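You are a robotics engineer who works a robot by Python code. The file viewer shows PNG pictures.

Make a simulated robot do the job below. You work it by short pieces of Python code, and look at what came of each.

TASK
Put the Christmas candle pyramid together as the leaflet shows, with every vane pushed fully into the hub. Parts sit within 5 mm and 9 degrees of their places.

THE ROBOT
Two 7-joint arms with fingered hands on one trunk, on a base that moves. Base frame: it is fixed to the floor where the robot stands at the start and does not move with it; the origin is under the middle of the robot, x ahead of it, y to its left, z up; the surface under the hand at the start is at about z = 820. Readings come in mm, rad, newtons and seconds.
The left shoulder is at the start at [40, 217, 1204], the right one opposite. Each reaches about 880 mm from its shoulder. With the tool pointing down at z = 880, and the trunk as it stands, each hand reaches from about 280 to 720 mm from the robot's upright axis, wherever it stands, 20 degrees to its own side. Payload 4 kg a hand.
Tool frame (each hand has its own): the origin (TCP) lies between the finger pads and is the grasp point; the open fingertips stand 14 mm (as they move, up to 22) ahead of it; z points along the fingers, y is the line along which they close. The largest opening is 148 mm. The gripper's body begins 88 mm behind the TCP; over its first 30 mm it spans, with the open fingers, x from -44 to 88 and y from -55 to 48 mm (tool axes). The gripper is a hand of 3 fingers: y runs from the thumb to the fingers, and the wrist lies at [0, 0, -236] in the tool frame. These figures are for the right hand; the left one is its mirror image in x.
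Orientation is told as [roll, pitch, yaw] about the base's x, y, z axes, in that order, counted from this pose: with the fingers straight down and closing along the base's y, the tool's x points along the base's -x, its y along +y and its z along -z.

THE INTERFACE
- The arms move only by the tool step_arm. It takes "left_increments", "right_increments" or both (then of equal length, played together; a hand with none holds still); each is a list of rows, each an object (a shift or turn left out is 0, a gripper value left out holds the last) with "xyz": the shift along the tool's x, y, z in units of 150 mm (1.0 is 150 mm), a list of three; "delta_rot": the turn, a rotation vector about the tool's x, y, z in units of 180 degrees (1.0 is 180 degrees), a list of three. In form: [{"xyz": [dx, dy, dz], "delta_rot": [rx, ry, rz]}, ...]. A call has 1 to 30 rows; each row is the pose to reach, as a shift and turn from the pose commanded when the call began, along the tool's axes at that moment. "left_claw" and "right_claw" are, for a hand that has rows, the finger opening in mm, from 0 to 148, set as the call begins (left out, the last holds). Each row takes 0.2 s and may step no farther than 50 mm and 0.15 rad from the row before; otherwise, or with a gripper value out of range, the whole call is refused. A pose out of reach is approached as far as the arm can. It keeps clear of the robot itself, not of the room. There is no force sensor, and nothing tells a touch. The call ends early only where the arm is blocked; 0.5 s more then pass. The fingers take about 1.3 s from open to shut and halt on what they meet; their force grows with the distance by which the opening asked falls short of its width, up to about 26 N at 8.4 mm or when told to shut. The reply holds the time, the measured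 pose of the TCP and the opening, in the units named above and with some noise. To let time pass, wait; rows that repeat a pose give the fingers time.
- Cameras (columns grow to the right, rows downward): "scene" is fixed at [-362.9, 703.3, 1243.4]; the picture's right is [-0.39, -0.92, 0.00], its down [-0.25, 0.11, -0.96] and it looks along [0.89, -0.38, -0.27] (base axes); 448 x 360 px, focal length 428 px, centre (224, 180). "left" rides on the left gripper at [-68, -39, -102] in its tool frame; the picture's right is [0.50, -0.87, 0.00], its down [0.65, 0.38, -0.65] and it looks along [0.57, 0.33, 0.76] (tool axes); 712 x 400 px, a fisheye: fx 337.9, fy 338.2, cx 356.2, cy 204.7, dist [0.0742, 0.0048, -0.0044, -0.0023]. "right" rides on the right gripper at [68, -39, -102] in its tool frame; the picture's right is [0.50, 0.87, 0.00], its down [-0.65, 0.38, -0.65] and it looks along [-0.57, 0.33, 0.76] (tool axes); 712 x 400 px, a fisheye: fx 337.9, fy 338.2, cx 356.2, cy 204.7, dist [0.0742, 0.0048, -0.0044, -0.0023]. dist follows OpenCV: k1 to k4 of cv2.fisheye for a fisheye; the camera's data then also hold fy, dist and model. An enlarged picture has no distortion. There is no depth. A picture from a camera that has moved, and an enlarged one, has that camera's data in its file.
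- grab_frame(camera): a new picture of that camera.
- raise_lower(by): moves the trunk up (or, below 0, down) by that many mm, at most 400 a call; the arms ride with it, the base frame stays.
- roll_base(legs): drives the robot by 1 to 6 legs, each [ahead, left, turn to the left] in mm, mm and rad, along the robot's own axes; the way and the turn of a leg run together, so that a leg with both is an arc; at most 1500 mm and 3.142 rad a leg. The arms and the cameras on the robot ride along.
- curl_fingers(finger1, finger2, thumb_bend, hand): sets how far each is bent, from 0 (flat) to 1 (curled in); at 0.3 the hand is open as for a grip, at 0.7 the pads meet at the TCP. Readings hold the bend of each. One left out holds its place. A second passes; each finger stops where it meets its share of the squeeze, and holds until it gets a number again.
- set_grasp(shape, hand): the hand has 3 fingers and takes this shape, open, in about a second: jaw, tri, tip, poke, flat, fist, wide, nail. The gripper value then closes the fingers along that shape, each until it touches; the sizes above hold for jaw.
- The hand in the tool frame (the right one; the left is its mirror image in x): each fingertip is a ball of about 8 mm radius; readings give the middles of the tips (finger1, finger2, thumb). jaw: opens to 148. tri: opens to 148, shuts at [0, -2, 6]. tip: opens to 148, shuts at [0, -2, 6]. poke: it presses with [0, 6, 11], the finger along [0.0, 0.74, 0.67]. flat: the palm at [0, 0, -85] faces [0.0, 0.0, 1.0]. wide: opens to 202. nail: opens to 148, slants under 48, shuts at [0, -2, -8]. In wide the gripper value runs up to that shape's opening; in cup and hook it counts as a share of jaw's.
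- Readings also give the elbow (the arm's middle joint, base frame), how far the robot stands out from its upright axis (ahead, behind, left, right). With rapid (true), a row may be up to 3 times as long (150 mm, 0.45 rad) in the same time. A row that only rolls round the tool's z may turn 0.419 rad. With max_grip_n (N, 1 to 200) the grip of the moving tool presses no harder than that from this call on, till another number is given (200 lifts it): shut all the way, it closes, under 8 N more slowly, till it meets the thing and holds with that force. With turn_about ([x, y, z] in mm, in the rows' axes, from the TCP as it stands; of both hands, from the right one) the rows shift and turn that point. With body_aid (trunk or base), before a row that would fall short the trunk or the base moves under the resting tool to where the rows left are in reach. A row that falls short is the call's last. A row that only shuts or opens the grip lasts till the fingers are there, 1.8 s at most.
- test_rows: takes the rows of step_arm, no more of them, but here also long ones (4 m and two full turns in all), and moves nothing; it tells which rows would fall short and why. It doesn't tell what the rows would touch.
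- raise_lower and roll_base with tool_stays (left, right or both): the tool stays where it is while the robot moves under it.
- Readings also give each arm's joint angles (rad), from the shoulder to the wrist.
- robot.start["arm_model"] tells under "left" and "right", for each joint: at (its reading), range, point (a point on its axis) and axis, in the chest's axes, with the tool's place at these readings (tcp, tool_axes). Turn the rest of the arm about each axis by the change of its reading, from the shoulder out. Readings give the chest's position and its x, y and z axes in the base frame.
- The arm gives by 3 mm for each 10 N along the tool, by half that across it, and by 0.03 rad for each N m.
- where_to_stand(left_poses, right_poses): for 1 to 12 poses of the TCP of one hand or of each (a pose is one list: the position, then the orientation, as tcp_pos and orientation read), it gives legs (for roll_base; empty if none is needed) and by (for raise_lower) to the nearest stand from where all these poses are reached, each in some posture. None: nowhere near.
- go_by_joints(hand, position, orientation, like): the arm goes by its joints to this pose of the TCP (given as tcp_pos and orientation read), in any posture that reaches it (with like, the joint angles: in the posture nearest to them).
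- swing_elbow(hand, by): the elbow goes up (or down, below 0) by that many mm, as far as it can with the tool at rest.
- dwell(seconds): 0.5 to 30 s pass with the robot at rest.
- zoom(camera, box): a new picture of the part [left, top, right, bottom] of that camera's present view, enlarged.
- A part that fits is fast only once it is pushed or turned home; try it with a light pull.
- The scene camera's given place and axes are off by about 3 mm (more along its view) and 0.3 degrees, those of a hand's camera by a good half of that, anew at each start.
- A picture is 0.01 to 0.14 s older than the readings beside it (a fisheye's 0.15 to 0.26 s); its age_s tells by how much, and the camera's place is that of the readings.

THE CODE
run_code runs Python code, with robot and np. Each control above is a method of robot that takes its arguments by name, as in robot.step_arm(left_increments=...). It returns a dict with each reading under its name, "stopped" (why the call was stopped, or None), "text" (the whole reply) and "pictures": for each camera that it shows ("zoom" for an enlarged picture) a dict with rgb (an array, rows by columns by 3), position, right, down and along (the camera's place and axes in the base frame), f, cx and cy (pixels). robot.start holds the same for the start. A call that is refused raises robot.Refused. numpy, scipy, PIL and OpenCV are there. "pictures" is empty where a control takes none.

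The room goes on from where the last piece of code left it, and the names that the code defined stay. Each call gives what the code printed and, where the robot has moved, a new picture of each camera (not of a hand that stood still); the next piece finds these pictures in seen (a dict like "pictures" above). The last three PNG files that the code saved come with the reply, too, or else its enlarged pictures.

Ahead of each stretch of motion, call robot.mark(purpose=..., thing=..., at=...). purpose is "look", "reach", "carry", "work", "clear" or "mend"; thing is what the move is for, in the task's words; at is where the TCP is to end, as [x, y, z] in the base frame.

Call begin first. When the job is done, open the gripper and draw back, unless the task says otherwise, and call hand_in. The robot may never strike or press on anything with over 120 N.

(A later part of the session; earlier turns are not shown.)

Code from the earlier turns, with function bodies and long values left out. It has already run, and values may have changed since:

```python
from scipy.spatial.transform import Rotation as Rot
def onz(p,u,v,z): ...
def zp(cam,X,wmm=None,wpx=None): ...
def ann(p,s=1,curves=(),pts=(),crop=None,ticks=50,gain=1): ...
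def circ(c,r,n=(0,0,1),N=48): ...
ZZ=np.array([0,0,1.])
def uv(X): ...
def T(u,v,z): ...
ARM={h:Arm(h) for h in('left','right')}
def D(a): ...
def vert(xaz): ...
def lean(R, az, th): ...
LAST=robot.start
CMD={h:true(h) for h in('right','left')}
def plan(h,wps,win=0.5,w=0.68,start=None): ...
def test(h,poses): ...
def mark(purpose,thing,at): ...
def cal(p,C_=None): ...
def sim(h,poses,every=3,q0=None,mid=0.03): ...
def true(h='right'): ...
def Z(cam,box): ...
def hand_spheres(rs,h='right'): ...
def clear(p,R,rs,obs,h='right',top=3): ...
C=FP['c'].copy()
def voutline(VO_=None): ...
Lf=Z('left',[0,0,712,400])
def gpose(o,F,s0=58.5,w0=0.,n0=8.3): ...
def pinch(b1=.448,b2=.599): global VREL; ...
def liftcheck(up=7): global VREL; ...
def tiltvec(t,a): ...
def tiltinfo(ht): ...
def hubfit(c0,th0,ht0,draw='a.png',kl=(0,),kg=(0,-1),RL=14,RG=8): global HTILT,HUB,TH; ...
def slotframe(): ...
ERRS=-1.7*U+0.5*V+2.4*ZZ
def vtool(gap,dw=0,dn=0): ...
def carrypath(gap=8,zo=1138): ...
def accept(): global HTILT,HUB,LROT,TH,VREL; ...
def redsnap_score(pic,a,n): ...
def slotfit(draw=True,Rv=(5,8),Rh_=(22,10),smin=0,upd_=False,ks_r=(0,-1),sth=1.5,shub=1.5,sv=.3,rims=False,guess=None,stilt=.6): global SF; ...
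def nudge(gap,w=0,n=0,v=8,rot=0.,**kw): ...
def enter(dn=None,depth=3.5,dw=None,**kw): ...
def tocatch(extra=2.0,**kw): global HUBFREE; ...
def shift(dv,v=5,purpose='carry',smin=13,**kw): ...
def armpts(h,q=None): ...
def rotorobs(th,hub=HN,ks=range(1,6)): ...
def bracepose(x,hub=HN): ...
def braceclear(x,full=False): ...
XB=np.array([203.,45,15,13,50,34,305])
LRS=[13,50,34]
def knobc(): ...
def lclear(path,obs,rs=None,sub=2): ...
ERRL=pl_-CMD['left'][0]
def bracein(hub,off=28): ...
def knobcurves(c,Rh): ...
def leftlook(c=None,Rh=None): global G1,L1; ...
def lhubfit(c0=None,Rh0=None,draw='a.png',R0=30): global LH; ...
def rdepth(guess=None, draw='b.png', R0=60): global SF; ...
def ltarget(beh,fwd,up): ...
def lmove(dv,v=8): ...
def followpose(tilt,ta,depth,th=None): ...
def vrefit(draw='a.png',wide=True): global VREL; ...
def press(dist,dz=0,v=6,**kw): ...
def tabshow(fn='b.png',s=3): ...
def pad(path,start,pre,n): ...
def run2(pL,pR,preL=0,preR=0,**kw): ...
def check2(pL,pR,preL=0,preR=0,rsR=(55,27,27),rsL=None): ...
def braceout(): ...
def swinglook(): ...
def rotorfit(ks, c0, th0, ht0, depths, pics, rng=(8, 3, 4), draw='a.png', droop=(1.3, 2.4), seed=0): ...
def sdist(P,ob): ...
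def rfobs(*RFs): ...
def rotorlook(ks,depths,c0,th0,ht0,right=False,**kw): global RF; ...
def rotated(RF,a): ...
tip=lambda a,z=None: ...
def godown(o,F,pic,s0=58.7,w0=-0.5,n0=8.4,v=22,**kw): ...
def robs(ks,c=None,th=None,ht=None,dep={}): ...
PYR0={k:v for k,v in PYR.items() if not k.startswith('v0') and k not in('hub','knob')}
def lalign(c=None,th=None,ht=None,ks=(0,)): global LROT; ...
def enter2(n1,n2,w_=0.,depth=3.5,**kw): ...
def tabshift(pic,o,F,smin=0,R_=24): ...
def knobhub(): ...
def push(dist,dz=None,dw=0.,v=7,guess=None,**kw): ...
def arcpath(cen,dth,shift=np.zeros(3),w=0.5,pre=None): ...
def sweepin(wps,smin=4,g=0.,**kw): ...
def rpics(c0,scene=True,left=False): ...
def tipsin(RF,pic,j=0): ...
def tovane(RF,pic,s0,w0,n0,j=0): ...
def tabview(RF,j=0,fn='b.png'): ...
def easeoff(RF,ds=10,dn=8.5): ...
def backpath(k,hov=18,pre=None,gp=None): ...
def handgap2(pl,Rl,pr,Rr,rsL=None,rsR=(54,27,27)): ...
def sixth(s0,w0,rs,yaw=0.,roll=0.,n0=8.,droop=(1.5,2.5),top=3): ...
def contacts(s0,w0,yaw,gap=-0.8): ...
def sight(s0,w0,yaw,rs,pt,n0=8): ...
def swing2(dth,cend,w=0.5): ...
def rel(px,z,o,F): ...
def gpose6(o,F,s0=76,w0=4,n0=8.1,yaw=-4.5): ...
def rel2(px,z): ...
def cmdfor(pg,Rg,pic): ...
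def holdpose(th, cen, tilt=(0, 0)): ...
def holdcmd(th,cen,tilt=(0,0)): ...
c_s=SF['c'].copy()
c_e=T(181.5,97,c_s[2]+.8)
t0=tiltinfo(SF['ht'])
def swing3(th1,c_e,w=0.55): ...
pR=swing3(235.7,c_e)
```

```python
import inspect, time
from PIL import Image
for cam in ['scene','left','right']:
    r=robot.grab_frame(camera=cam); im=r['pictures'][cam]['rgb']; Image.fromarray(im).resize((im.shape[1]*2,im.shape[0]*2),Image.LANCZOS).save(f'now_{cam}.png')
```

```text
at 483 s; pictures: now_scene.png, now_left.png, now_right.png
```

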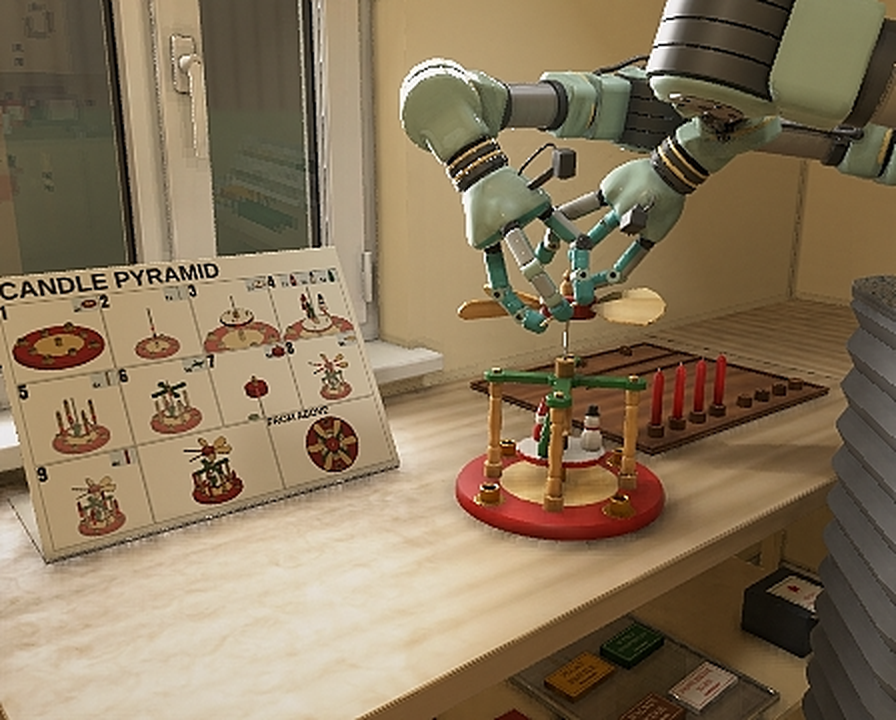

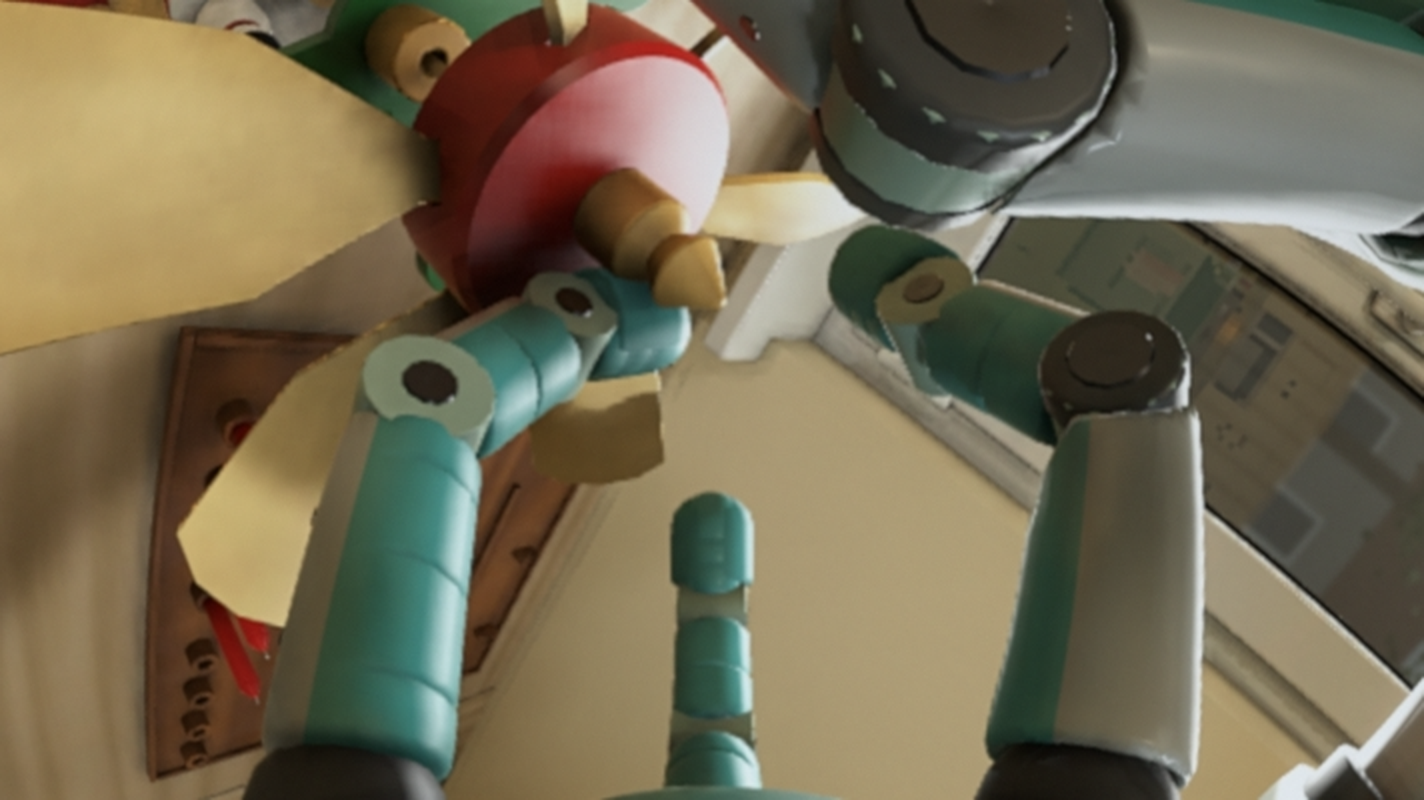

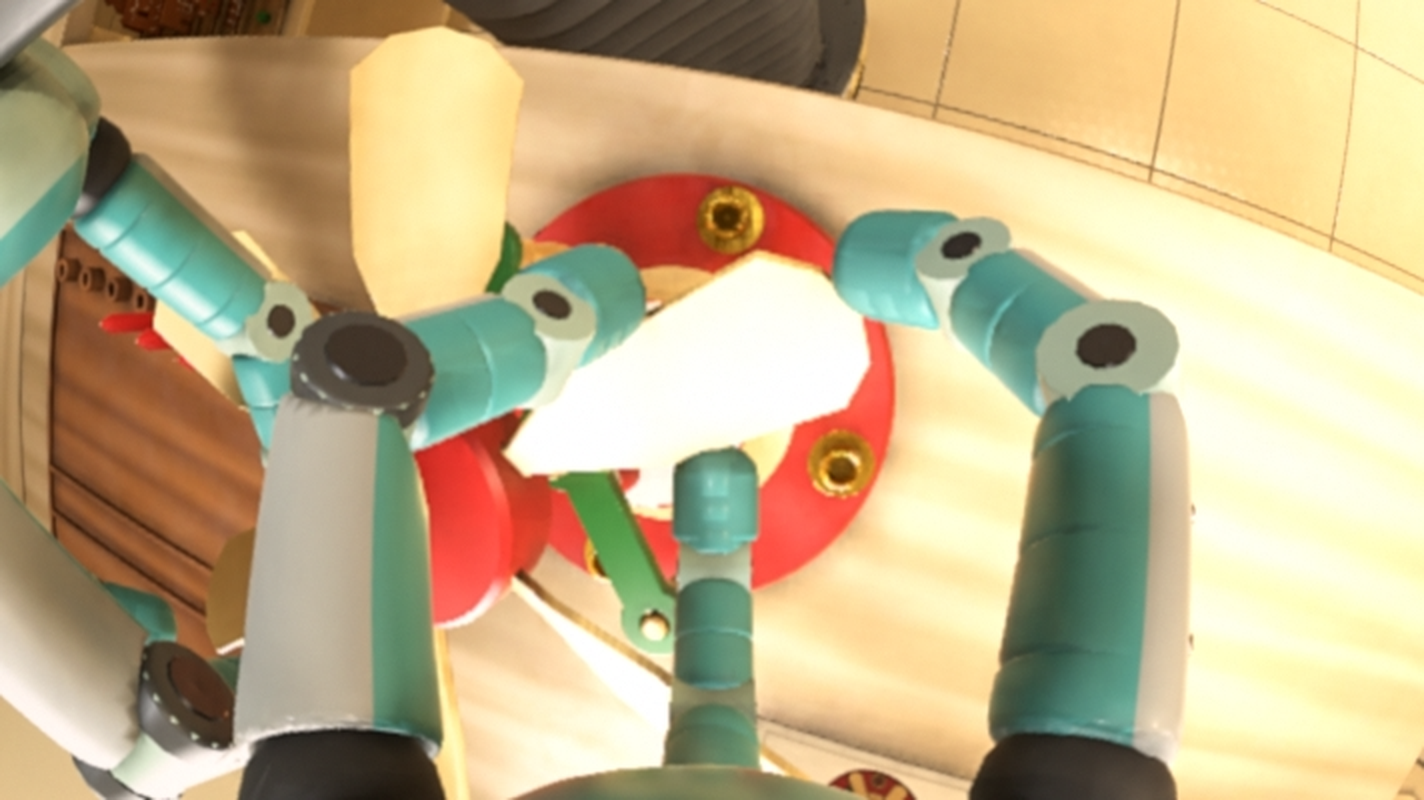

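```python
for k,v in PYR0.items(): print(k,v[0],[ (uv(np.r_[a,0] if len(a)==2 else a).round(1), (round(float(a[2]),1) if len(a)==3 else None)) if hasattr(a,'__len__') else round(float(a),1) for a in v[1:]])
def cylcurves(c,r,z0,z1): return [circ([c[0],c[1],z0],r),circ([c[0],c[1],z1],r)]
Gf=cal(zp('scene',np.r_[C[:2],950],wpx=110))
cv=[]
for k,v in PYR0.items():
    if v[0]=='cyl' and (k.startswith('ten') or k in('boss',) or k[0]=='b'): cv+=cylcurves(*v[1:])
ann(Gf,3,cv,ticks=0).save('a.png')
print(Gf['rgb'].shape)
```

```text
shaft cap [(array([181.1,  97.6]), 859.4), (array([181.1,  97.6]), 1053.4), 3.5]
boss cap [(array([181.4,  97.7]), 880.9), (array([181.9,  97.5]), 888.9), 8.0]
plate cap [(array([180.8,  97.9]), 870.9), (array([180.9,  97.9]), 871.9), 1.0]
santa cap [(array([211.3,  76.9]), 887.3), (array([213.2,  75.9]), 924.3), 11.0]
snow cap [(array([150.6,  83.7]), 886.8), (array([152.6,  82.8]), 923.7), 11.0]
tree cap [(array([185.3, 133. ]), 886.3), (array([186. , 132.7]), 900.2), 11.0]
treetip cap [(array([187. , 132.2]), 918.2), (array([187.8, 131.8]), 933.2), 4.0]
tree2 cap [(array([186. , 132.7]), 900.2), (array([186.8, 132.3]), 915.2), 9.5]
w0 cyl [(array([232. ,  38.4]), None), 11.0, 838.0, 853.5]
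b0 cyl [(array([280.7,  90. ]), None), 11.0, 838.0, 853.5]
w1 cyl [(array([240.4, 148.5]), None), 11.0, 838.0, 853.5]
b1 cyl [(array([188.7, 197.1]), None), 11.0, 838.0, 853.5]
w2 cyl [(array([130.3, 156.7]), None), 11.0, 838.0, 853.5]
b2 cyl [(array([ 81.3, 105.1]), None), 11.0, 838.0, 853.5]
w3 cyl [(array([121.9,  46.7]), None), 11.0, 838.0, 853.5]
b3 cyl [(array([173.6,  -2.1]), None), 11.0, 838.0, 853.5]
post2 cyl [(array([130.3, 156.7]), None), 8.0, 853.0, 955.0]
ten2 cyl [(array([130.3, 156.7]), None), 5.3, 955.0, 969.0]
post1 cyl [(array([240.4, 148.5]), None), 8.0, 853.0, 955.0]
ten1 cyl [(array([240.4, 148.5]), None), 5.3, 955.0, 969.0]
post3 cyl [(array([121.9,  46.7]), None), 8.0, 853.0, 955.0]
ten3 cyl [(array([121.9,  46.7]), None), 5.3, 955.0, 969.0]
post0 cyl [(array([232. ,  38.4]), None), 8.0, 853.0, 955.0]
ten0 cyl [(array([232. ,  38.4]), None), 5.3, 955.0, 969.0]
xboss cyl [(array([181.1,  97.6]), None), 11.0, 964.0, 983.5]
xarm40 cap [(array([243.3, 151.1]), 955.4), (array([119. ,  44.1]), 955.4), 9.0]
xarm130 cap [(array([127.7, 159.7]), 955.4), (array([234.6,  35.4]), 955.4), 9.0]
(360, 448, 3)
at 483 s; pictures: a.png
```

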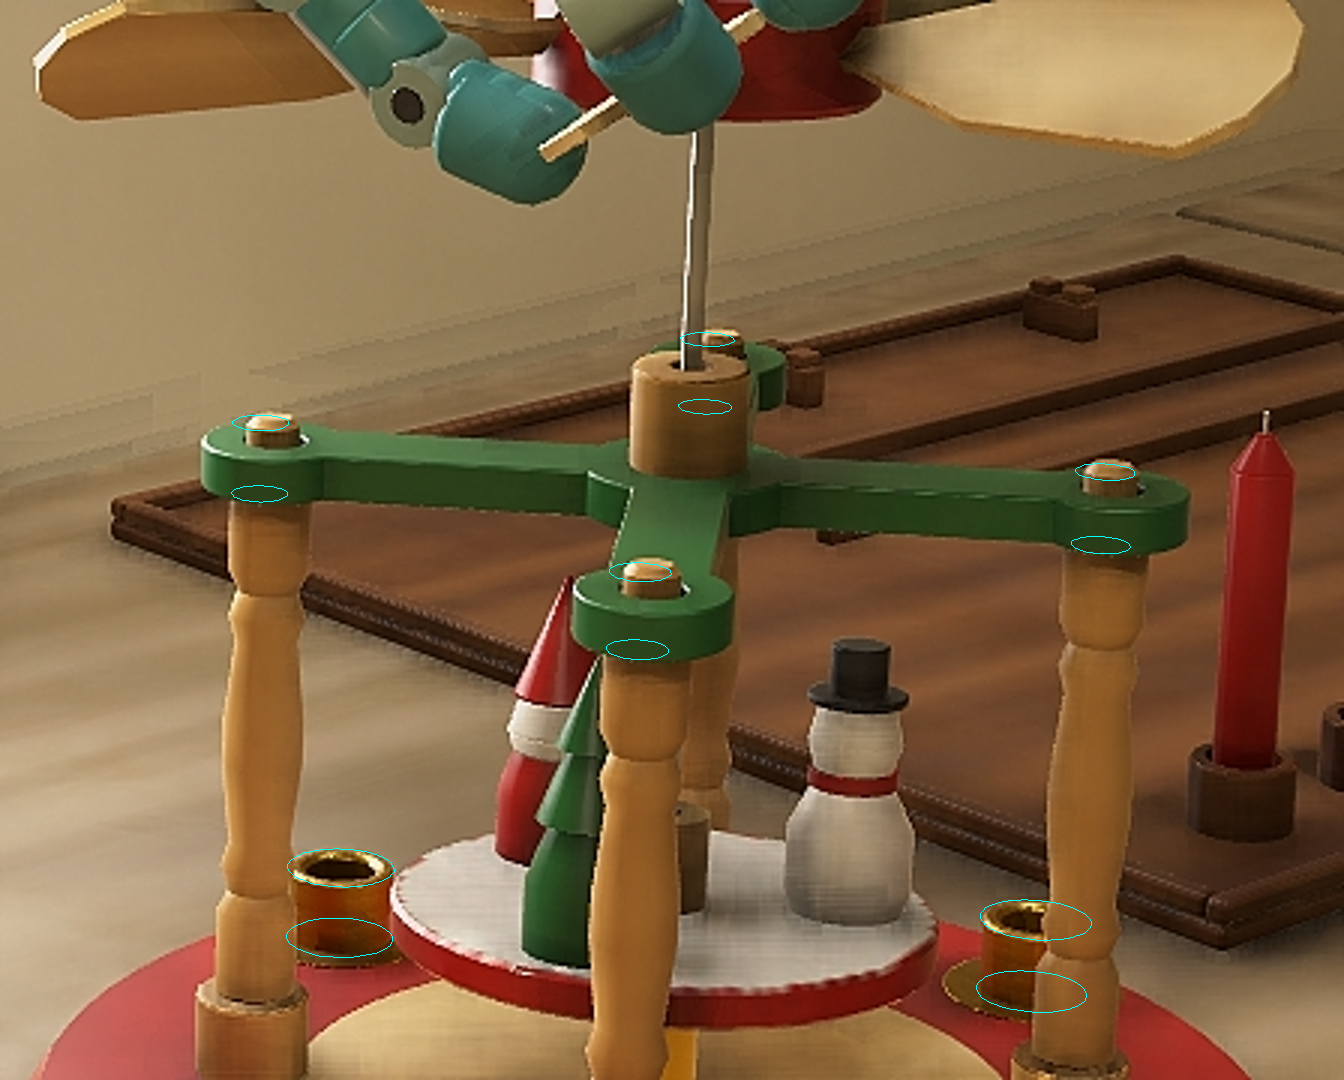

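```python
print('XB',XB, 'LRS',LRS,'ERRL',ERRL,'ERRS',ERRS)
print('q',LAST['right_joint angles'],LAST['left_joint angles'])
lhubfit(LH['c'],LH['Rh'],R0=12)
print('LH',uv(LH['c']),LH['c'][2],'SF',uv(SF['c']),SF['c'][2])
c_e=T(180.8,99.5,1045.0)
for th1 in (115.7,120):
    pR=swing3(th1,c_e,w=0.3); print(len(pR)); test('right',pR); sim('right',pR,every=99)
ob_now=robs(range(6),SF['c'],SF['th'],SF['ht'],{5:11.7})
print(lclear([CMD['left']],ob_now))
pl,Rl=CMD['left']; tipl=pl+ERRL+Rl@np.array(LAST['left_fingertips'][0]); print('tip',uv(tipl),tipl[2],'LH tip',uv(LH['tip']),LH['tip'][2])
for th1 in (115.7,120,129.7):
    ob=robs(range(6),c_e,th1,np.zeros(2),{5:11.7}); 
    for up in (10,13):
        tgt=c_e+ZZ*(11.1+up)+D(th1+120)*19
        S,lab=hand_spheres(LRS,'left'); P=S[:,:3]@Rl.T+pl+ERRL+tgt-tipl
        print(th1,up,sorted([(round(float((sdist(P,o)-S[:,3]).min()),1),k,str(lab[(sdist(P,o)-S[:,3]).argmin()])) for k,o in ob.items()])[:5])
```

```text
XB [203.  45.  15.  13.  50.  34. 305.] LRS [13, 50, 34] ERRL [-3.1  -1.2   0.69] ERRS [-1.77  0.06  2.4 ]
q [1.73, 0.173, -1.733, 0.93, -1.752, 2.388, 2.59] [1.834, -0.045, -1.677, 1.885, -2.66, 1.667, 1.941]
n 165 med 0.22 x [-0.06 -0.01  0.06 -0.01  0.03] f1: r 16.6 az 302 above top 14.9; behind(307) 16.5 fwd(37) -1.4
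LH [187.31  82.97] 1045.2942682450264 SF [187.91  86.45] 1042.8397089376106
7
7 rows: every row is in reach
right fingertips at the last pose, as now bent (base frame): [[362.0, 308.0, 1055.0], [416.0, 286.0, 1036.0], [381.0, 262.0, 1064.0]]
0 [134. 155.] 1062.0 [ 1.73  0.13 -1.78  0.84 -1.75  2.41  2.53] e 0.0 elb [195. -48.] 1259.0 wr [248. 226.] 1256.0
6 [144. 180.] 1056.0 [ 1.71  0.06 -1.83  0.65 -1.74  2.42  2.66] e 0.0 elb [176. -28.] 1253.0 wr [261. 238.] 1252.0
6
6 rows: every row is in reach
right fingertips at the last pose, as now bent (base frame): [[355.0, 302.0, 1055.0], [411.0, 284.0, 1036.0], [377.0, 257.0, 1064.0]]
0 [134. 156.] 1062.0 [ 1.73  0.13 -1.78  0.84 -1.75  2.41  2.53] e 0.0 elb [194. -48.] 1259.0 wr [247. 226.] 1256.0
5 [138. 177.] 1056.0 [ 1.72  0.04 -1.85  0.66 -1.75  2.45  2.59] e 0.0 elb [172. -25.] 1255.0 wr [251. 243.] 1252.0
[(-1.5, 'knob', 'f1t', 0), (6.2, 'hub', 'f1t', 0), (18.0, 'V2', 'f1d', 0), (19.1, 'V3', 'f1t', 0), (20.7, 'V1', 'f1m', 0), (23.9, 'rupper', 'wrist', 0), (25.2, 'Rthp', 'thm', 0)]
tip [195.94  68.89] 1070.7263345013891 LH tip [197.6   67.36] 1069.8507372622385
115.7 10 [(-1.3, 'knob', 'tht'), (-0.6, 'hub', 'f1t'), (9.5, 'V2', 'f1t'), (14.9, 'V1', 'f1t'), (17.4, 'V3', 'f1t')]
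115.7 13 [(0.2, 'knob', 'f1t'), (2.4, 'hub', 'f1t'), (12.5, 'V2', 'f1t'), (17.2, 'V1', 'f1t'), (19.8, 'V3', 'f1t')]
120 10 [(-1.4, 'knob', 'tht'), (-0.6, 'hub', 'f1t'), (9.5, 'V2', 'f1t'), (14.9, 'V1', 'f1t'), (17.4, 'V3', 'f1t')]
120 13 [(0.2, 'knob', 'f1t'), (2.4, 'hub', 'f1t'), (12.5, 'V2', 'f1t'), (17.2, 'V1', 'f1t'), (19.9, 'V3', 'f1t')]
129.7 10 [(-1.1, 'knob', 'tht'), (-0.6, 'hub', 'f1t'), (9.5, 'V2', 'f1t'), (12.9, 'V1', 'f1m'), (17.5, 'V3', 'f1t')]
129.7 13 [(0.3, 'knob', 'f1t'), (2.4, 'hub', 'f1t'), (12.5, 'V2', 'f1t'), (15.7, 'V1', 'f1m'), (19.9, 'V3', 'f1t')]
at 483 s; pictures: scene, a.png
```

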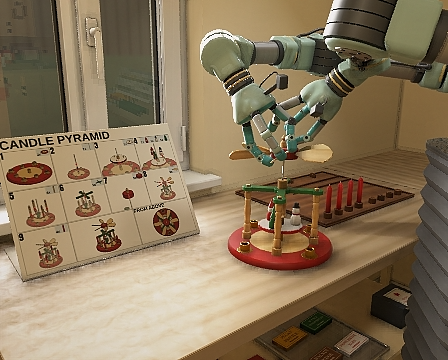

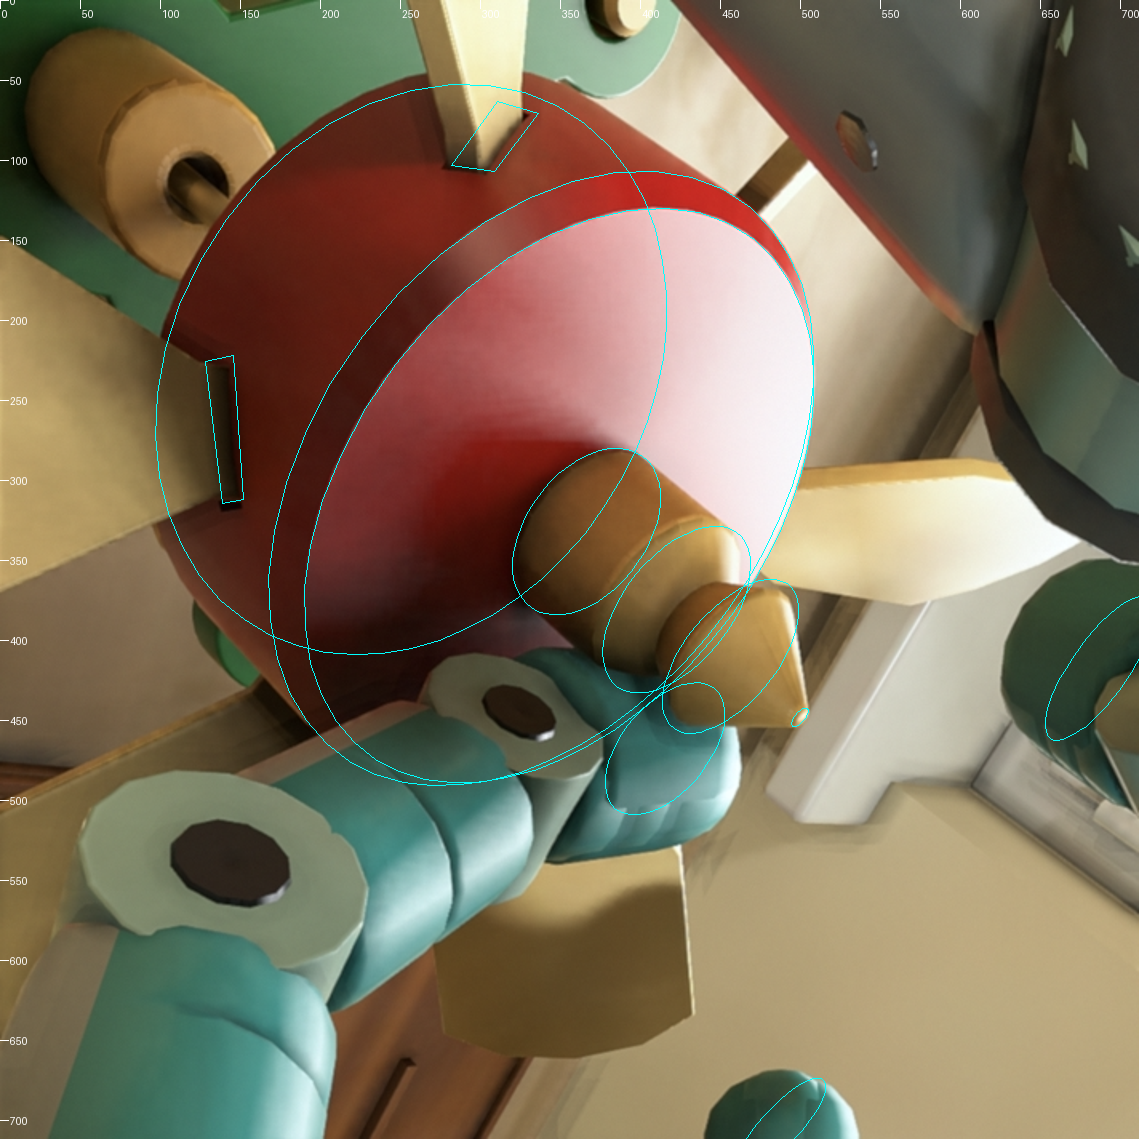

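```python
HE=T(181.2,97.6,1045.2); TH1=55.7
OBE=robs(range(6),HE,TH1,np.zeros(2),{0:11.7})
print(voutline())
def lpose_for(az_,rad=19.,up=12.5,R=None,hub=None):
    hub=HE if hub is None else hub
    R=CMD['left'][1] if R is None else R
    return hub+ZZ*(11.1+up)+D(az_)*rad-R@np.array(LAST['left_fingertips'][0]),R   # true pose
def presspose(xaz,ln,laz,r2,dep=11.7,gap=0.,hub=None,th=None,dz=0.):
    hub=HE if hub is None else hub; th=TH1 if th is None else th
    R=lean(vert(xaz),laz,ln); tip=hub+D(th)*(32-dep+106+9.5+gap)+ZZ*dz
    return tip-R@[r2*np.cos(np.radians(150)),r2*np.sin(np.radians(150)),6],R
def gap2(pl,Rl,pr,Rr,rsR,rsL=LRS):
    SL_,ll=hand_spheres(list(rsL),'left'); SR_,lr=hand_spheres(list(rsR),'right')
    Pl=SL_[:,:3]@Rl.T+pl; Pr=SR_[:,:3]@Rr.T+pr; dd=np.linalg.norm(Pl[:,None]-Pr[None],axis=2)-SL_[:,3][:,None]-SR_[None,:,3]; a,b=np.unravel_index(dd.argmin(),dd.shape)
    c=np.array(LAST['chest position']); Rc=np.array(LAST['chest axes']).T; q=np.array(LAST['right_joint angles'])
    q,e,P=ARM['right'].ik(Rc.T@(pr-c),Rc.T@Rr,q,it=40,mid=.03); P=P@Rc.T+c
    ar=min((sdist(Pl,('cap',P[3],P[5],50.))-SL_[:,3]).min(),(sdist(Pl,('cap',P[1],P[3],55.))-SL_[:,3]).min())
    return (round(float(dd.min()),1),str(ll[a]),str(lr[b])),round(float(ar),1),round(float(e),1),q
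pl_,Rl_=lpose_for(236)
ob={k:v for k,v in OBE.items()}
for xaz in (186,206,226):
  for ln in (10,15,22):
    for r2,rf in ((82,82),(82,35),(60,60),(60,35)):
        p,R=presspose(xaz,ln,TH1,r2,gap=-7); 
        cl=clear(p,R,[rf,r2,rf],{k:v for k,v in ob.items() if k!='V0'},top=1); S,lab=hand_spheres([rf,r2,rf]); m=np.array([not l.startswith('f2') for l in lab]); d0=(sdist(S[m,:3]@R.T+p,ob['V0'])-S[m,3]).min()
        g=gap2(pl_,Rl_,p,R,[rf,r2,rf]); print(xaz,ln,r2,rf,cl,round(d0,1),g[:3],g[3][[3,5,6]])
```

```text
[[  0.     3.9 ]
 [  1.8    4.93]
 [ 20.     4.93]
 [ 50.    17.93]
 [ 94.    20.93]
 [103.    12.  ]
 [106.     0.  ]
 [103.   -12.  ]
 [ 94.   -20.93]
 [ 50.   -17.93]
 [ 20.    -4.93]
 [  1.8   -4.93]
 [  0.    -3.9 ]]
186 10 82 82 [(-1.4, 'V1', 'f1t')] 35.4 ((8.6, 'thd', 'thm'), 75.1, 0.0) [1.19 2.08 2.46]
186 10 82 35 [(-4.7, 'hub', 'tht')] 5.4 ((-8.0, 'tht', 'thm'), 75.1, 0.0) [1.19 2.08 2.46]
186 10 60 60 [(-4.9, 'hub', 'tht')] 15.0 ((10.2, 'tht', 'thm'), 74.2, 0.0) [1.05 2.09 2.36]
186 10 60 35 [(5.3, 'hub', 'tht')] 3.0 ((13.7, 'tht', 'thm'), 74.2, 0.0) [1.05 2.09 2.36]
186 15 82 82 [(3.7, 'V1', 'f1t')] 41.5 ((10.9, 'thd', 'thm'), 69.8, 0.0) [1.03 2.18 2.31]
186 15 82 35 [(4.2, 'hub', 'tht')] 14.2 ((-4.9, 'tht', 'thm'), 69.8, 0.0) [1.03 2.18 2.31]
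186 15 60 60 [(4.0, 'hub', 'tht')] 22.1 ((11.6, 'tht', 'thd'), 53.4, 0.0) [0.87 2.21 2.19]
186 15 60 35 [(8.5, 'hub', 'tht')] 8.9 ((16.9, 'tht', 'thm'), 53.4, 0.0) [0.87 2.21 2.19]
186 22 82 82 [(9.9, 'knob', 'tht')] 51.3 ((12.6, 'tht', 'thd'), 34.8, 0.0) [0.75 2.39 2.  ]
186 22 82 35 [(14.2, 'knob', 'tht')] 26.2 ((0.5, 'tht', 'thd'), 34.8, 0.0) [0.75 2.39 2.  ]
186 22 60 60 [(16.3, 'hub', 'tht')] 31.8 ((13.5, 'tht', 'thd'), 1.8, 0.0) [0.48 2.49 1.76]
186 22 60 35 [(16.7, 'hub', 'tht')] 17.3 ((21.4, 'tht', 'thd'), 1.8, 0.0) [0.48 2.49 1.76]
206 10 82 82 [(9.2, 'V1', 'f1t')] 61.3 ((17.0, 'body', 'cam'), 87.9, 0.0) [1.22 2.06 2.09]
206 10 82 35 [(1.6, 'hub', 'f1t')] 20.7 ((15.3, 'thm', 'f1m'), 87.9, 0.0) [1.22 2.06 2.09]
206 10 60 60 [(-2.6, 'V5', 'tht')] 36.5 ((25.7, 'thm', 'cam'), 84.6, 0.0) [1.08 2.07 2.  ]
206 10 60 35 [(9.7, 'V5', 'tht')] 12.1 ((25.7, 'thm', 'cam'), 84.6, 0.0) [1.08 2.07 2.  ]
206 15 82 82 [(15.3, 'V1', 'f1t')] 64.5 ((22.4, 'thm', 'f1m'), 87.4, 0.0) [1.07 2.17 1.94]
206 15 82 35 [(7.5, 'hub', 'f1t')] 25.7 ((18.8, 'thd', 'f1m'), 87.4, 0.0) [1.07 2.17 1.94]
206 15 60 60 [(3.4, 'V5', 'tht')] 38.1 ((37.5, 'thm', 'cam'), 67.1, 0.0) [0.91 2.19 1.83]
206 15 60 35 [(13.2, 'V5', 'tht')] 14.5 ((35.3, 'thd', 'f1m'), 67.1, 0.0) [0.91 2.19 1.83]
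206 22 82 82 [(26.8, 'V1', 'f1t')] 70.9 ((30.0, 'thm', 'f1m'), 54.7, 0.0) [0.8  2.36 1.65]
206 22 82 35 [(18.5, 'hub', 'f1t')] 32.2 ((18.9, 'thd', 'f1d'), 54.7, 0.0) [0.8  2.36 1.65]
206 22 60 60 [(13.2, 'V5', 'tht')] 41.4 ((40.0, 'thd', 'f1d'), 20.8, 0.0) [0.55 2.45 1.44]
206 22 60 35 [(19.5, 'V5', 'tht')] 18.5 ((36.7, 'tht', 'f1d'), 20.8, 0.0) [0.55 2.45 1.44]
226 10 82 82 [(1.6, 'hub', 'f1t')] 33.3 ((-17.3, 'thm', 'f1m'), 100.1, 0.0) [1.19 2.05 1.67]
226 10 82 35 [(-4.7, 'hub', 'f1t')] 8.0 ((-9.3, 'tht', 'f1m'), 100.1, 0.0) [1.19 2.05 1.67]
226 10 60 60 [(-8.7, 'V5', 'tht')] 11.2 ((5.0, 'thd', 'f1m'), 93.1, 0.0) [1.05 2.06 1.6 ]
226 10 60 35 [(5.2, 'hub', 'f1t')] 0.9 ((10.5, 'thd', 'f1m'), 93.1, 0.0) [1.05 2.06 1.6 ]
226 15 82 82 [(4.2, 'knob', 'f1d')] 38.8 ((-15.2, 'thm', 'f1m'), 95.0, 0.0) [1.03 2.16 1.52]
226 15 82 35 [(1.3, 'V5', 'tht')] 15.9 ((-5.0, 'tht', 'f1m'), 95.0, 0.0) [1.03 2.16 1.52]
226 15 60 60 [(-4.6, 'V5', 'tht')] 17.9 ((7.0, 'tht', 'f1d'), 72.0, 0.0) [0.87 2.19 1.42]
226 15 60 35 [(7.8, 'V5', 'tht')] 7.2 ((15.4, 'tht', 'f1m'), 72.0, 0.0) [0.87 2.19 1.42]
226 22 82 82 [(8.7, 'knob', 'f1t')] 48.8 ((-13.3, 'thm', 'f1m'), 60.0, 0.0) [0.75 2.38 1.21]
226 22 82 35 [(10.1, 'V5', 'tht')] 27.3 ((1.5, 'tht', 'f1d'), 60.0, 0.0) [0.75 2.38 1.21]
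226 22 60 60 [(3.3, 'V5', 'tht')] 28.5 ((9.3, 'tht', 'f1d'), 21.5, 0.0) [0.49 2.48 1.  ]
226 22 60 35 [(13.2, 'V5', 'tht')] 15.9 ((20.3, 'tht', 'f1d'), 21.5, 0.0) [0.49 2.48 1.  ]
at 483 s; pictures: none, as the robot has not moved
```

```python
true('right')
Qf=cal(Z('right',[250,40,550,340]))
cv=[]
for k,v in PYR0.items():
    if v[0]=='cyl' and k[0]=='b': cv+=[circ([*v[1],853.5],11),circ([*v[1],853.5],7.5)]
    if k.startswith('ten'): cv+=[circ([*v[1],968],4.2),circ([*v[1],964],12)]
ann(Qf,1.6,cv).save('a.png')
Lf=cal(Z('left',[150,0,330,120])); 
ann(Lf,1.5,[circ([*C[:2],983],11),circ([*C[:2],983],4)]+cv).save('b.png')
```

```text
Traceback (most recent call last):
  File "code335", line 2, in <module>
    Qf=cal(Z('right',[250,40,550,340]))
  File "code23", line 9, in cal
    c=(C_ or CAL)[tag(p)]; M=orth(camR(p)); q=dict(p); q['position']=np.array(p['position'])+M.T@c[:3]
                  ~~~^^^
  File "code23", line 3, in tag
    if np.linalg.norm(np.array(p['position'])-S['scene']['position'])<1: return 'scene'
                                              ~^^^^^^^^^
IndexError: only integers, slices (`:`), ellipsis (`...`), numpy.newaxis (`None`) and integer or boolean arrays are valid indices
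at 483 s; pictures: 1604_zoom.png
```

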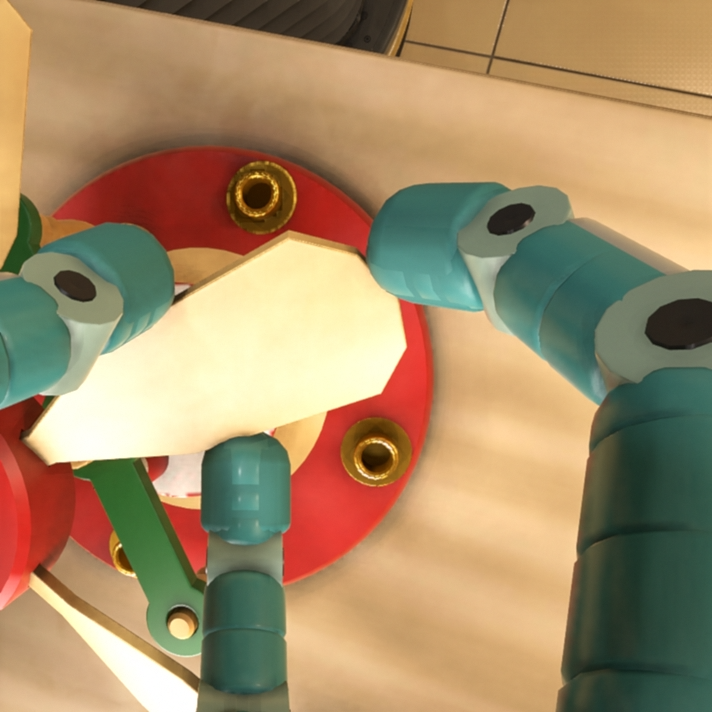

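```python
S=robot.start['pictures']
true('right')
Qf=cal(Z('right',[250,40,550,340]))
cv=[]
for k,v in PYR0.items():
    if v[0]=='cyl' and k[0]=='b': cv+=[circ([*v[1],853.5],11),circ([*v[1],853.5],7.5)]
    if k.startswith('ten'): cv+=[circ([*v[1],968],4.2),circ([*v[1],964],12)]
ann(Qf,1.6,cv).save('a.png')
Lf=cal(Z('left',[150,0,330,120])); 
ann(Lf,1.5,[circ([*C[:2],983],11),circ([*C[:2],983],4)]+cv).save('b.png')
```

```text
at 483 s; pictures: a.png, b.png
```

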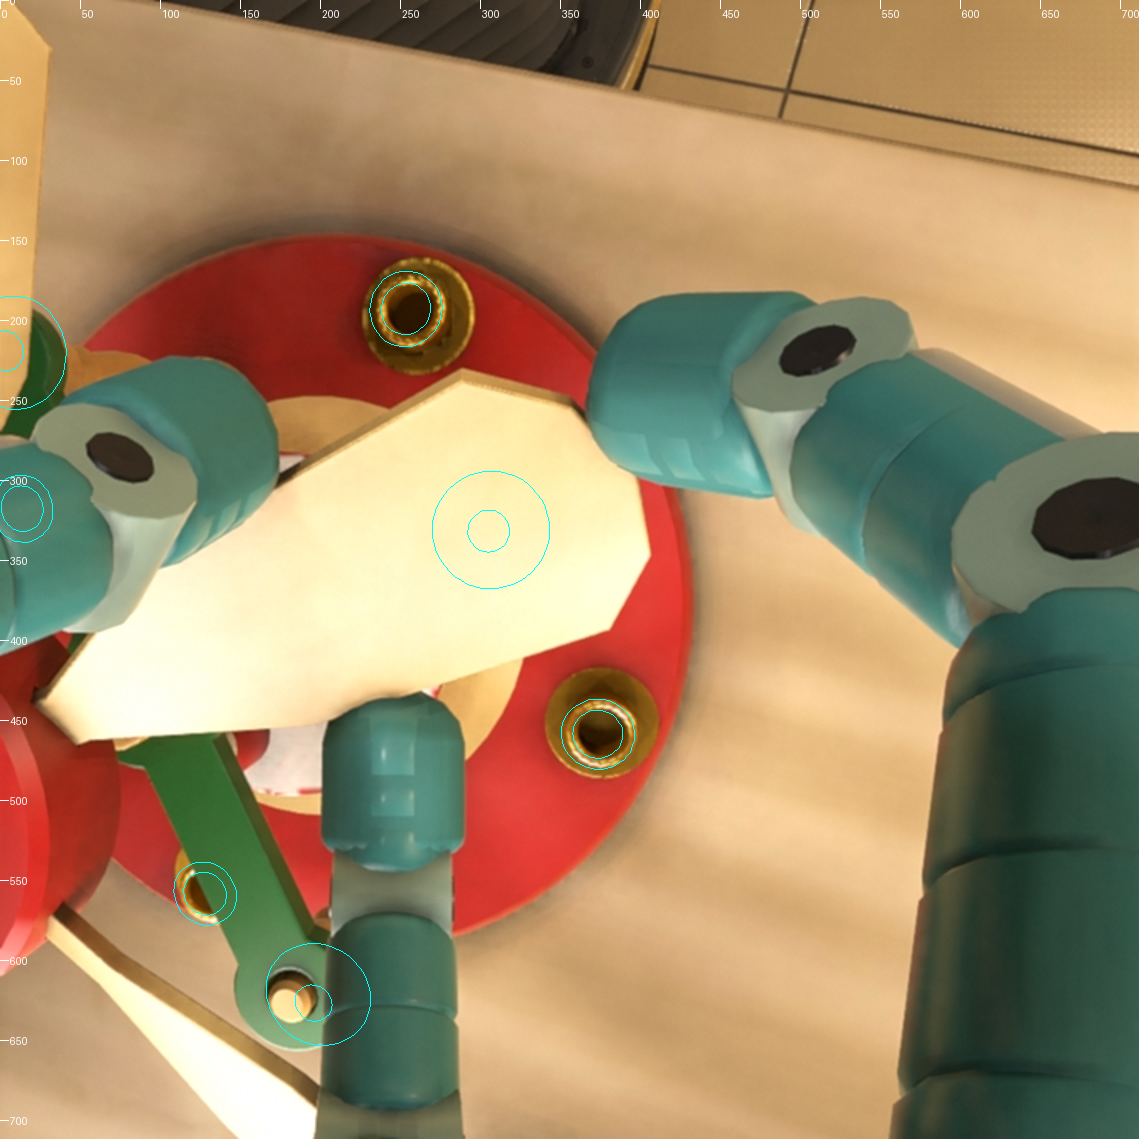

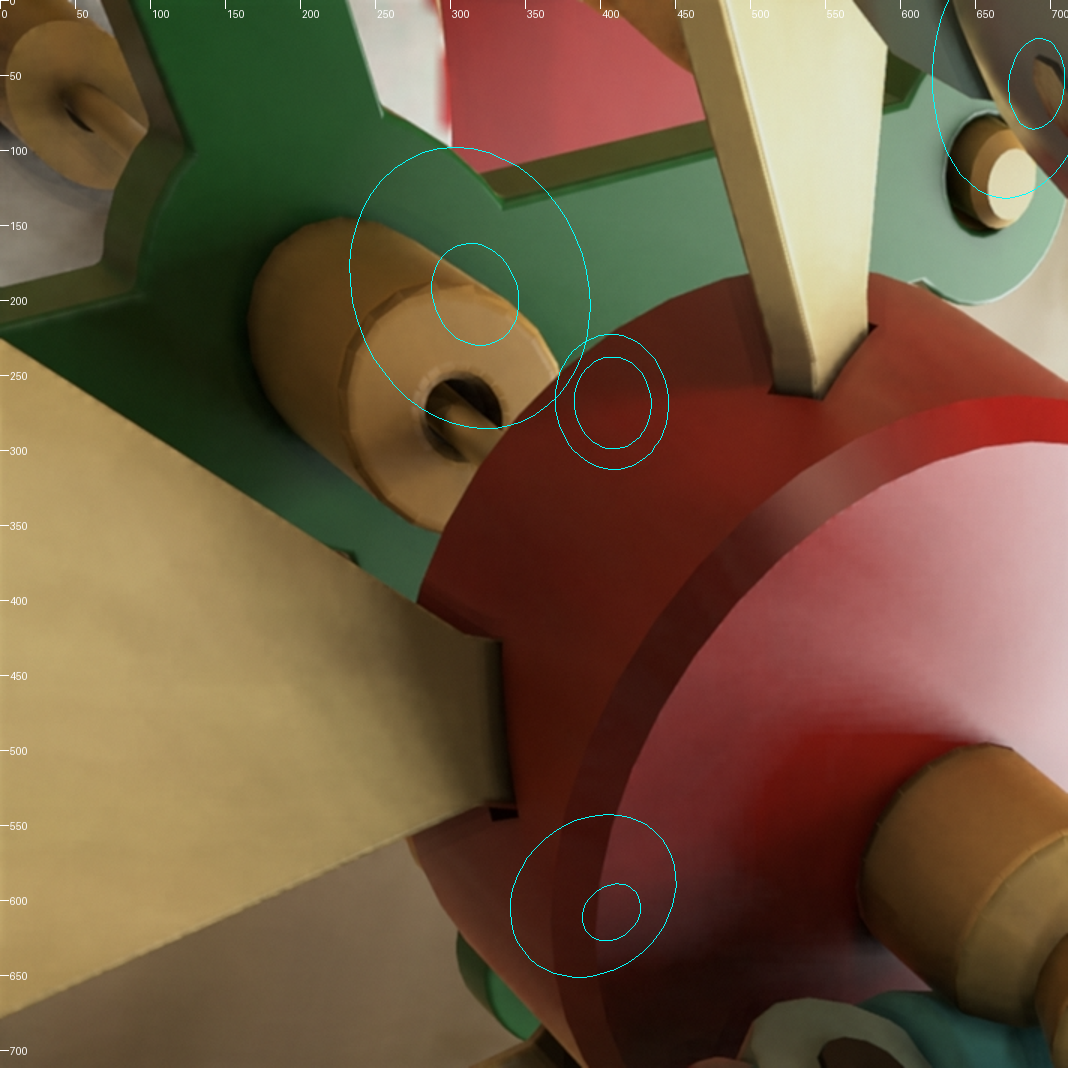

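```python
t1=onz(Qf,291/1.6,1005/1.6,968); e1=onz(Qf,297/1.6,992/1.6,964)
cb2=onz(Qf,410/1.6,309/1.6,853.5); cb1=onz(Qf,600/1.6,734/1.6,853.5)
print('cups',uv(cb2)-[81.3,105.1],uv(cb1)-[188.7,197.1])
print('tenon',uv(t1)-[240.4,148.5],'eye',uv(e1)-[240.4,148.5])
bs=onz(Lf,455/1.5,410/1.5,983); tl=onz(Lf,1010/1.5,186/1.5,968); print('left: boss',uv(bs)-uv(C),'tenon',uv(tl)-[240.4,148.5], 'hub diff',uv(LH['c'])-uv(SF['c']),LH['c'][2]-SF['c'][2])
```

```text
cups [-0.31  1.29] [-0.25  0.6 ]
tenon [ 2.23 -4.73] eye [ 1.04 -4.75]
left: boss [ 1.58 -9.67] tenon [ 2.33 -9.96] hub diff [-0.6  -3.47] 2.4545593074158205
at 483 s; pictures: none, as the robot has not moved
```

```python
c_e=T(180.5,99.8,1045.0)
pR=swing3(115.7,c_e,w=0.25)
pl0,Rl0=CMD['left']; f1l=np.array(LAST['left_fingertips'][0])
# left tip relative to the hub as the left camera sees it, carried over to the right hand's frame
relL=LH['tip']-LH['c']; tip_now=SF['c']+relL; OFFL=tip_now-(pl0+Rl0@f1l); print('left offset (right frame - cmd)',OFFL)
def lcmd(az_,rad,up,hub): return hub+ZZ*(11.1+up)+D(az_)*rad-Rl0@f1l-OFFL
pL=plan('left',[(lcmd(275,27,15,c_e),Rl0,22),(lcmd(238,25,15,c_e),Rl0,22)],win=0.4)
print(len(pL),len(pR),[ (uv(p_).round(1),p_[2].round(1)) for p_,_ in (pL[0],pL[-1],CMD['left'])])
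check2(pL,pR,1,0,rsR=(35.5,35.5,22.7))
```

```text
left offset (right frame - cmd) [-1.38  1.23 -2.64]
10 8 [(array([204.4,  67.9]), np.float64(1084.4)), (array([174.4,  75.5]), np.float64(1087.9)), (array([205.4,  67.8]), np.float64(1084.2))]
hands (27.3, 0, 'thm', 'thp') arm (5.8, 4) 11 rows every row is in reach
left fingertips at the last pose, as now bent (base frame): [[438.0, 190.0, 1074.0], [485.0, 160.0, 1093.0], [446.0, 222.0, 1101.0]]
right fingertips at the last pose, as now ben
at 483 s; pictures: scene
```

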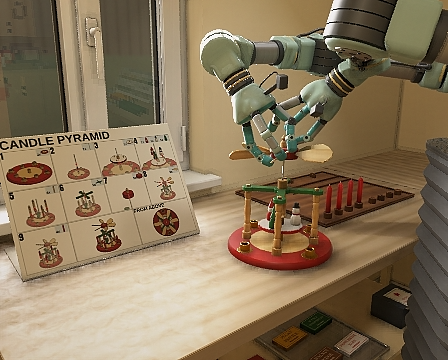

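```python
pL=plan('left',[(lcmd(278,28,15,c_e),Rl0,26),(lcmd(238,25,15,c_e),Rl0,26)],win=0.4)
mark('work','centre the hub with its vanes over the base',pR[-1][0])
SF0=dict(SF); run2(pL,pR,1,0)
vrefit(draw=None,wide=False); rdepth(18); print('tilt',tiltinfo(SF['ht']),'th',SF['th'])
lhubfit(SF['c'],SF['Rh'],R0=40)
```

```text
t=485.1 left uv=[172.7   74.14] z=1088.6 err=[-1.35 -1.78  0.75] rot=[0.06 0.05 0.  ] w=27.7 bend=[0.67, 0.47, 0.56] q=[1.857, 0.017, -1.672, 2.012, -2.672, 1.71, 1.977] elbow=[-120.  244.],1309.7 chest=1207.9 stopped=None
t=485.1 right uv=[141.73 179.46] z=1058.7 err=[-1.63 -1.34  2.99] rot=[-0.   -0.01 -0.07] w=35.7 bend=[0.55, 0.55, 0.62] q=[1.712, 0.093, -1.759, 0.728, -1.768, 2.41, 2.73] elbow=[181. -39.],1255.5 chest=1207.9 stopped=None
vane moved [-0.52  0.19 -2.11  1.17 -1.47 -0.39] n 74 med 0.22
tool in vane [76.98  6.75  8.27] tips [array([112.7,   7.7,   1.7]), array([ 60.4, -25. ,   3.8]), array([64.6, 25.8,  2. ])] gaps [0.4, -1.6, -1.2] r [36.1 35.5 22.7]
vane az 114.3 pitch 2.9 slant 35.9 z at mouth 1044.9
depth 18.03 x [-0.02  0.1   0.13  0.08  0.23 -0.24  0.03 -0.11  0.02  0.59  1.75 -0.67] n [25, 40, 83] hub [180.   97.7] 1045.0
tilt (1.49, 354.0) th 114.76628137829259
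n 166 med 0.2 x [-0.34 -1.91  0.74 -0.54 -0.55] f1: r 24.9 az 237 above top 17.1; behind(307) 8.5 fwd(37) -23.4
at 485 s; pictures: scene, right, left, b.png, a.png
```

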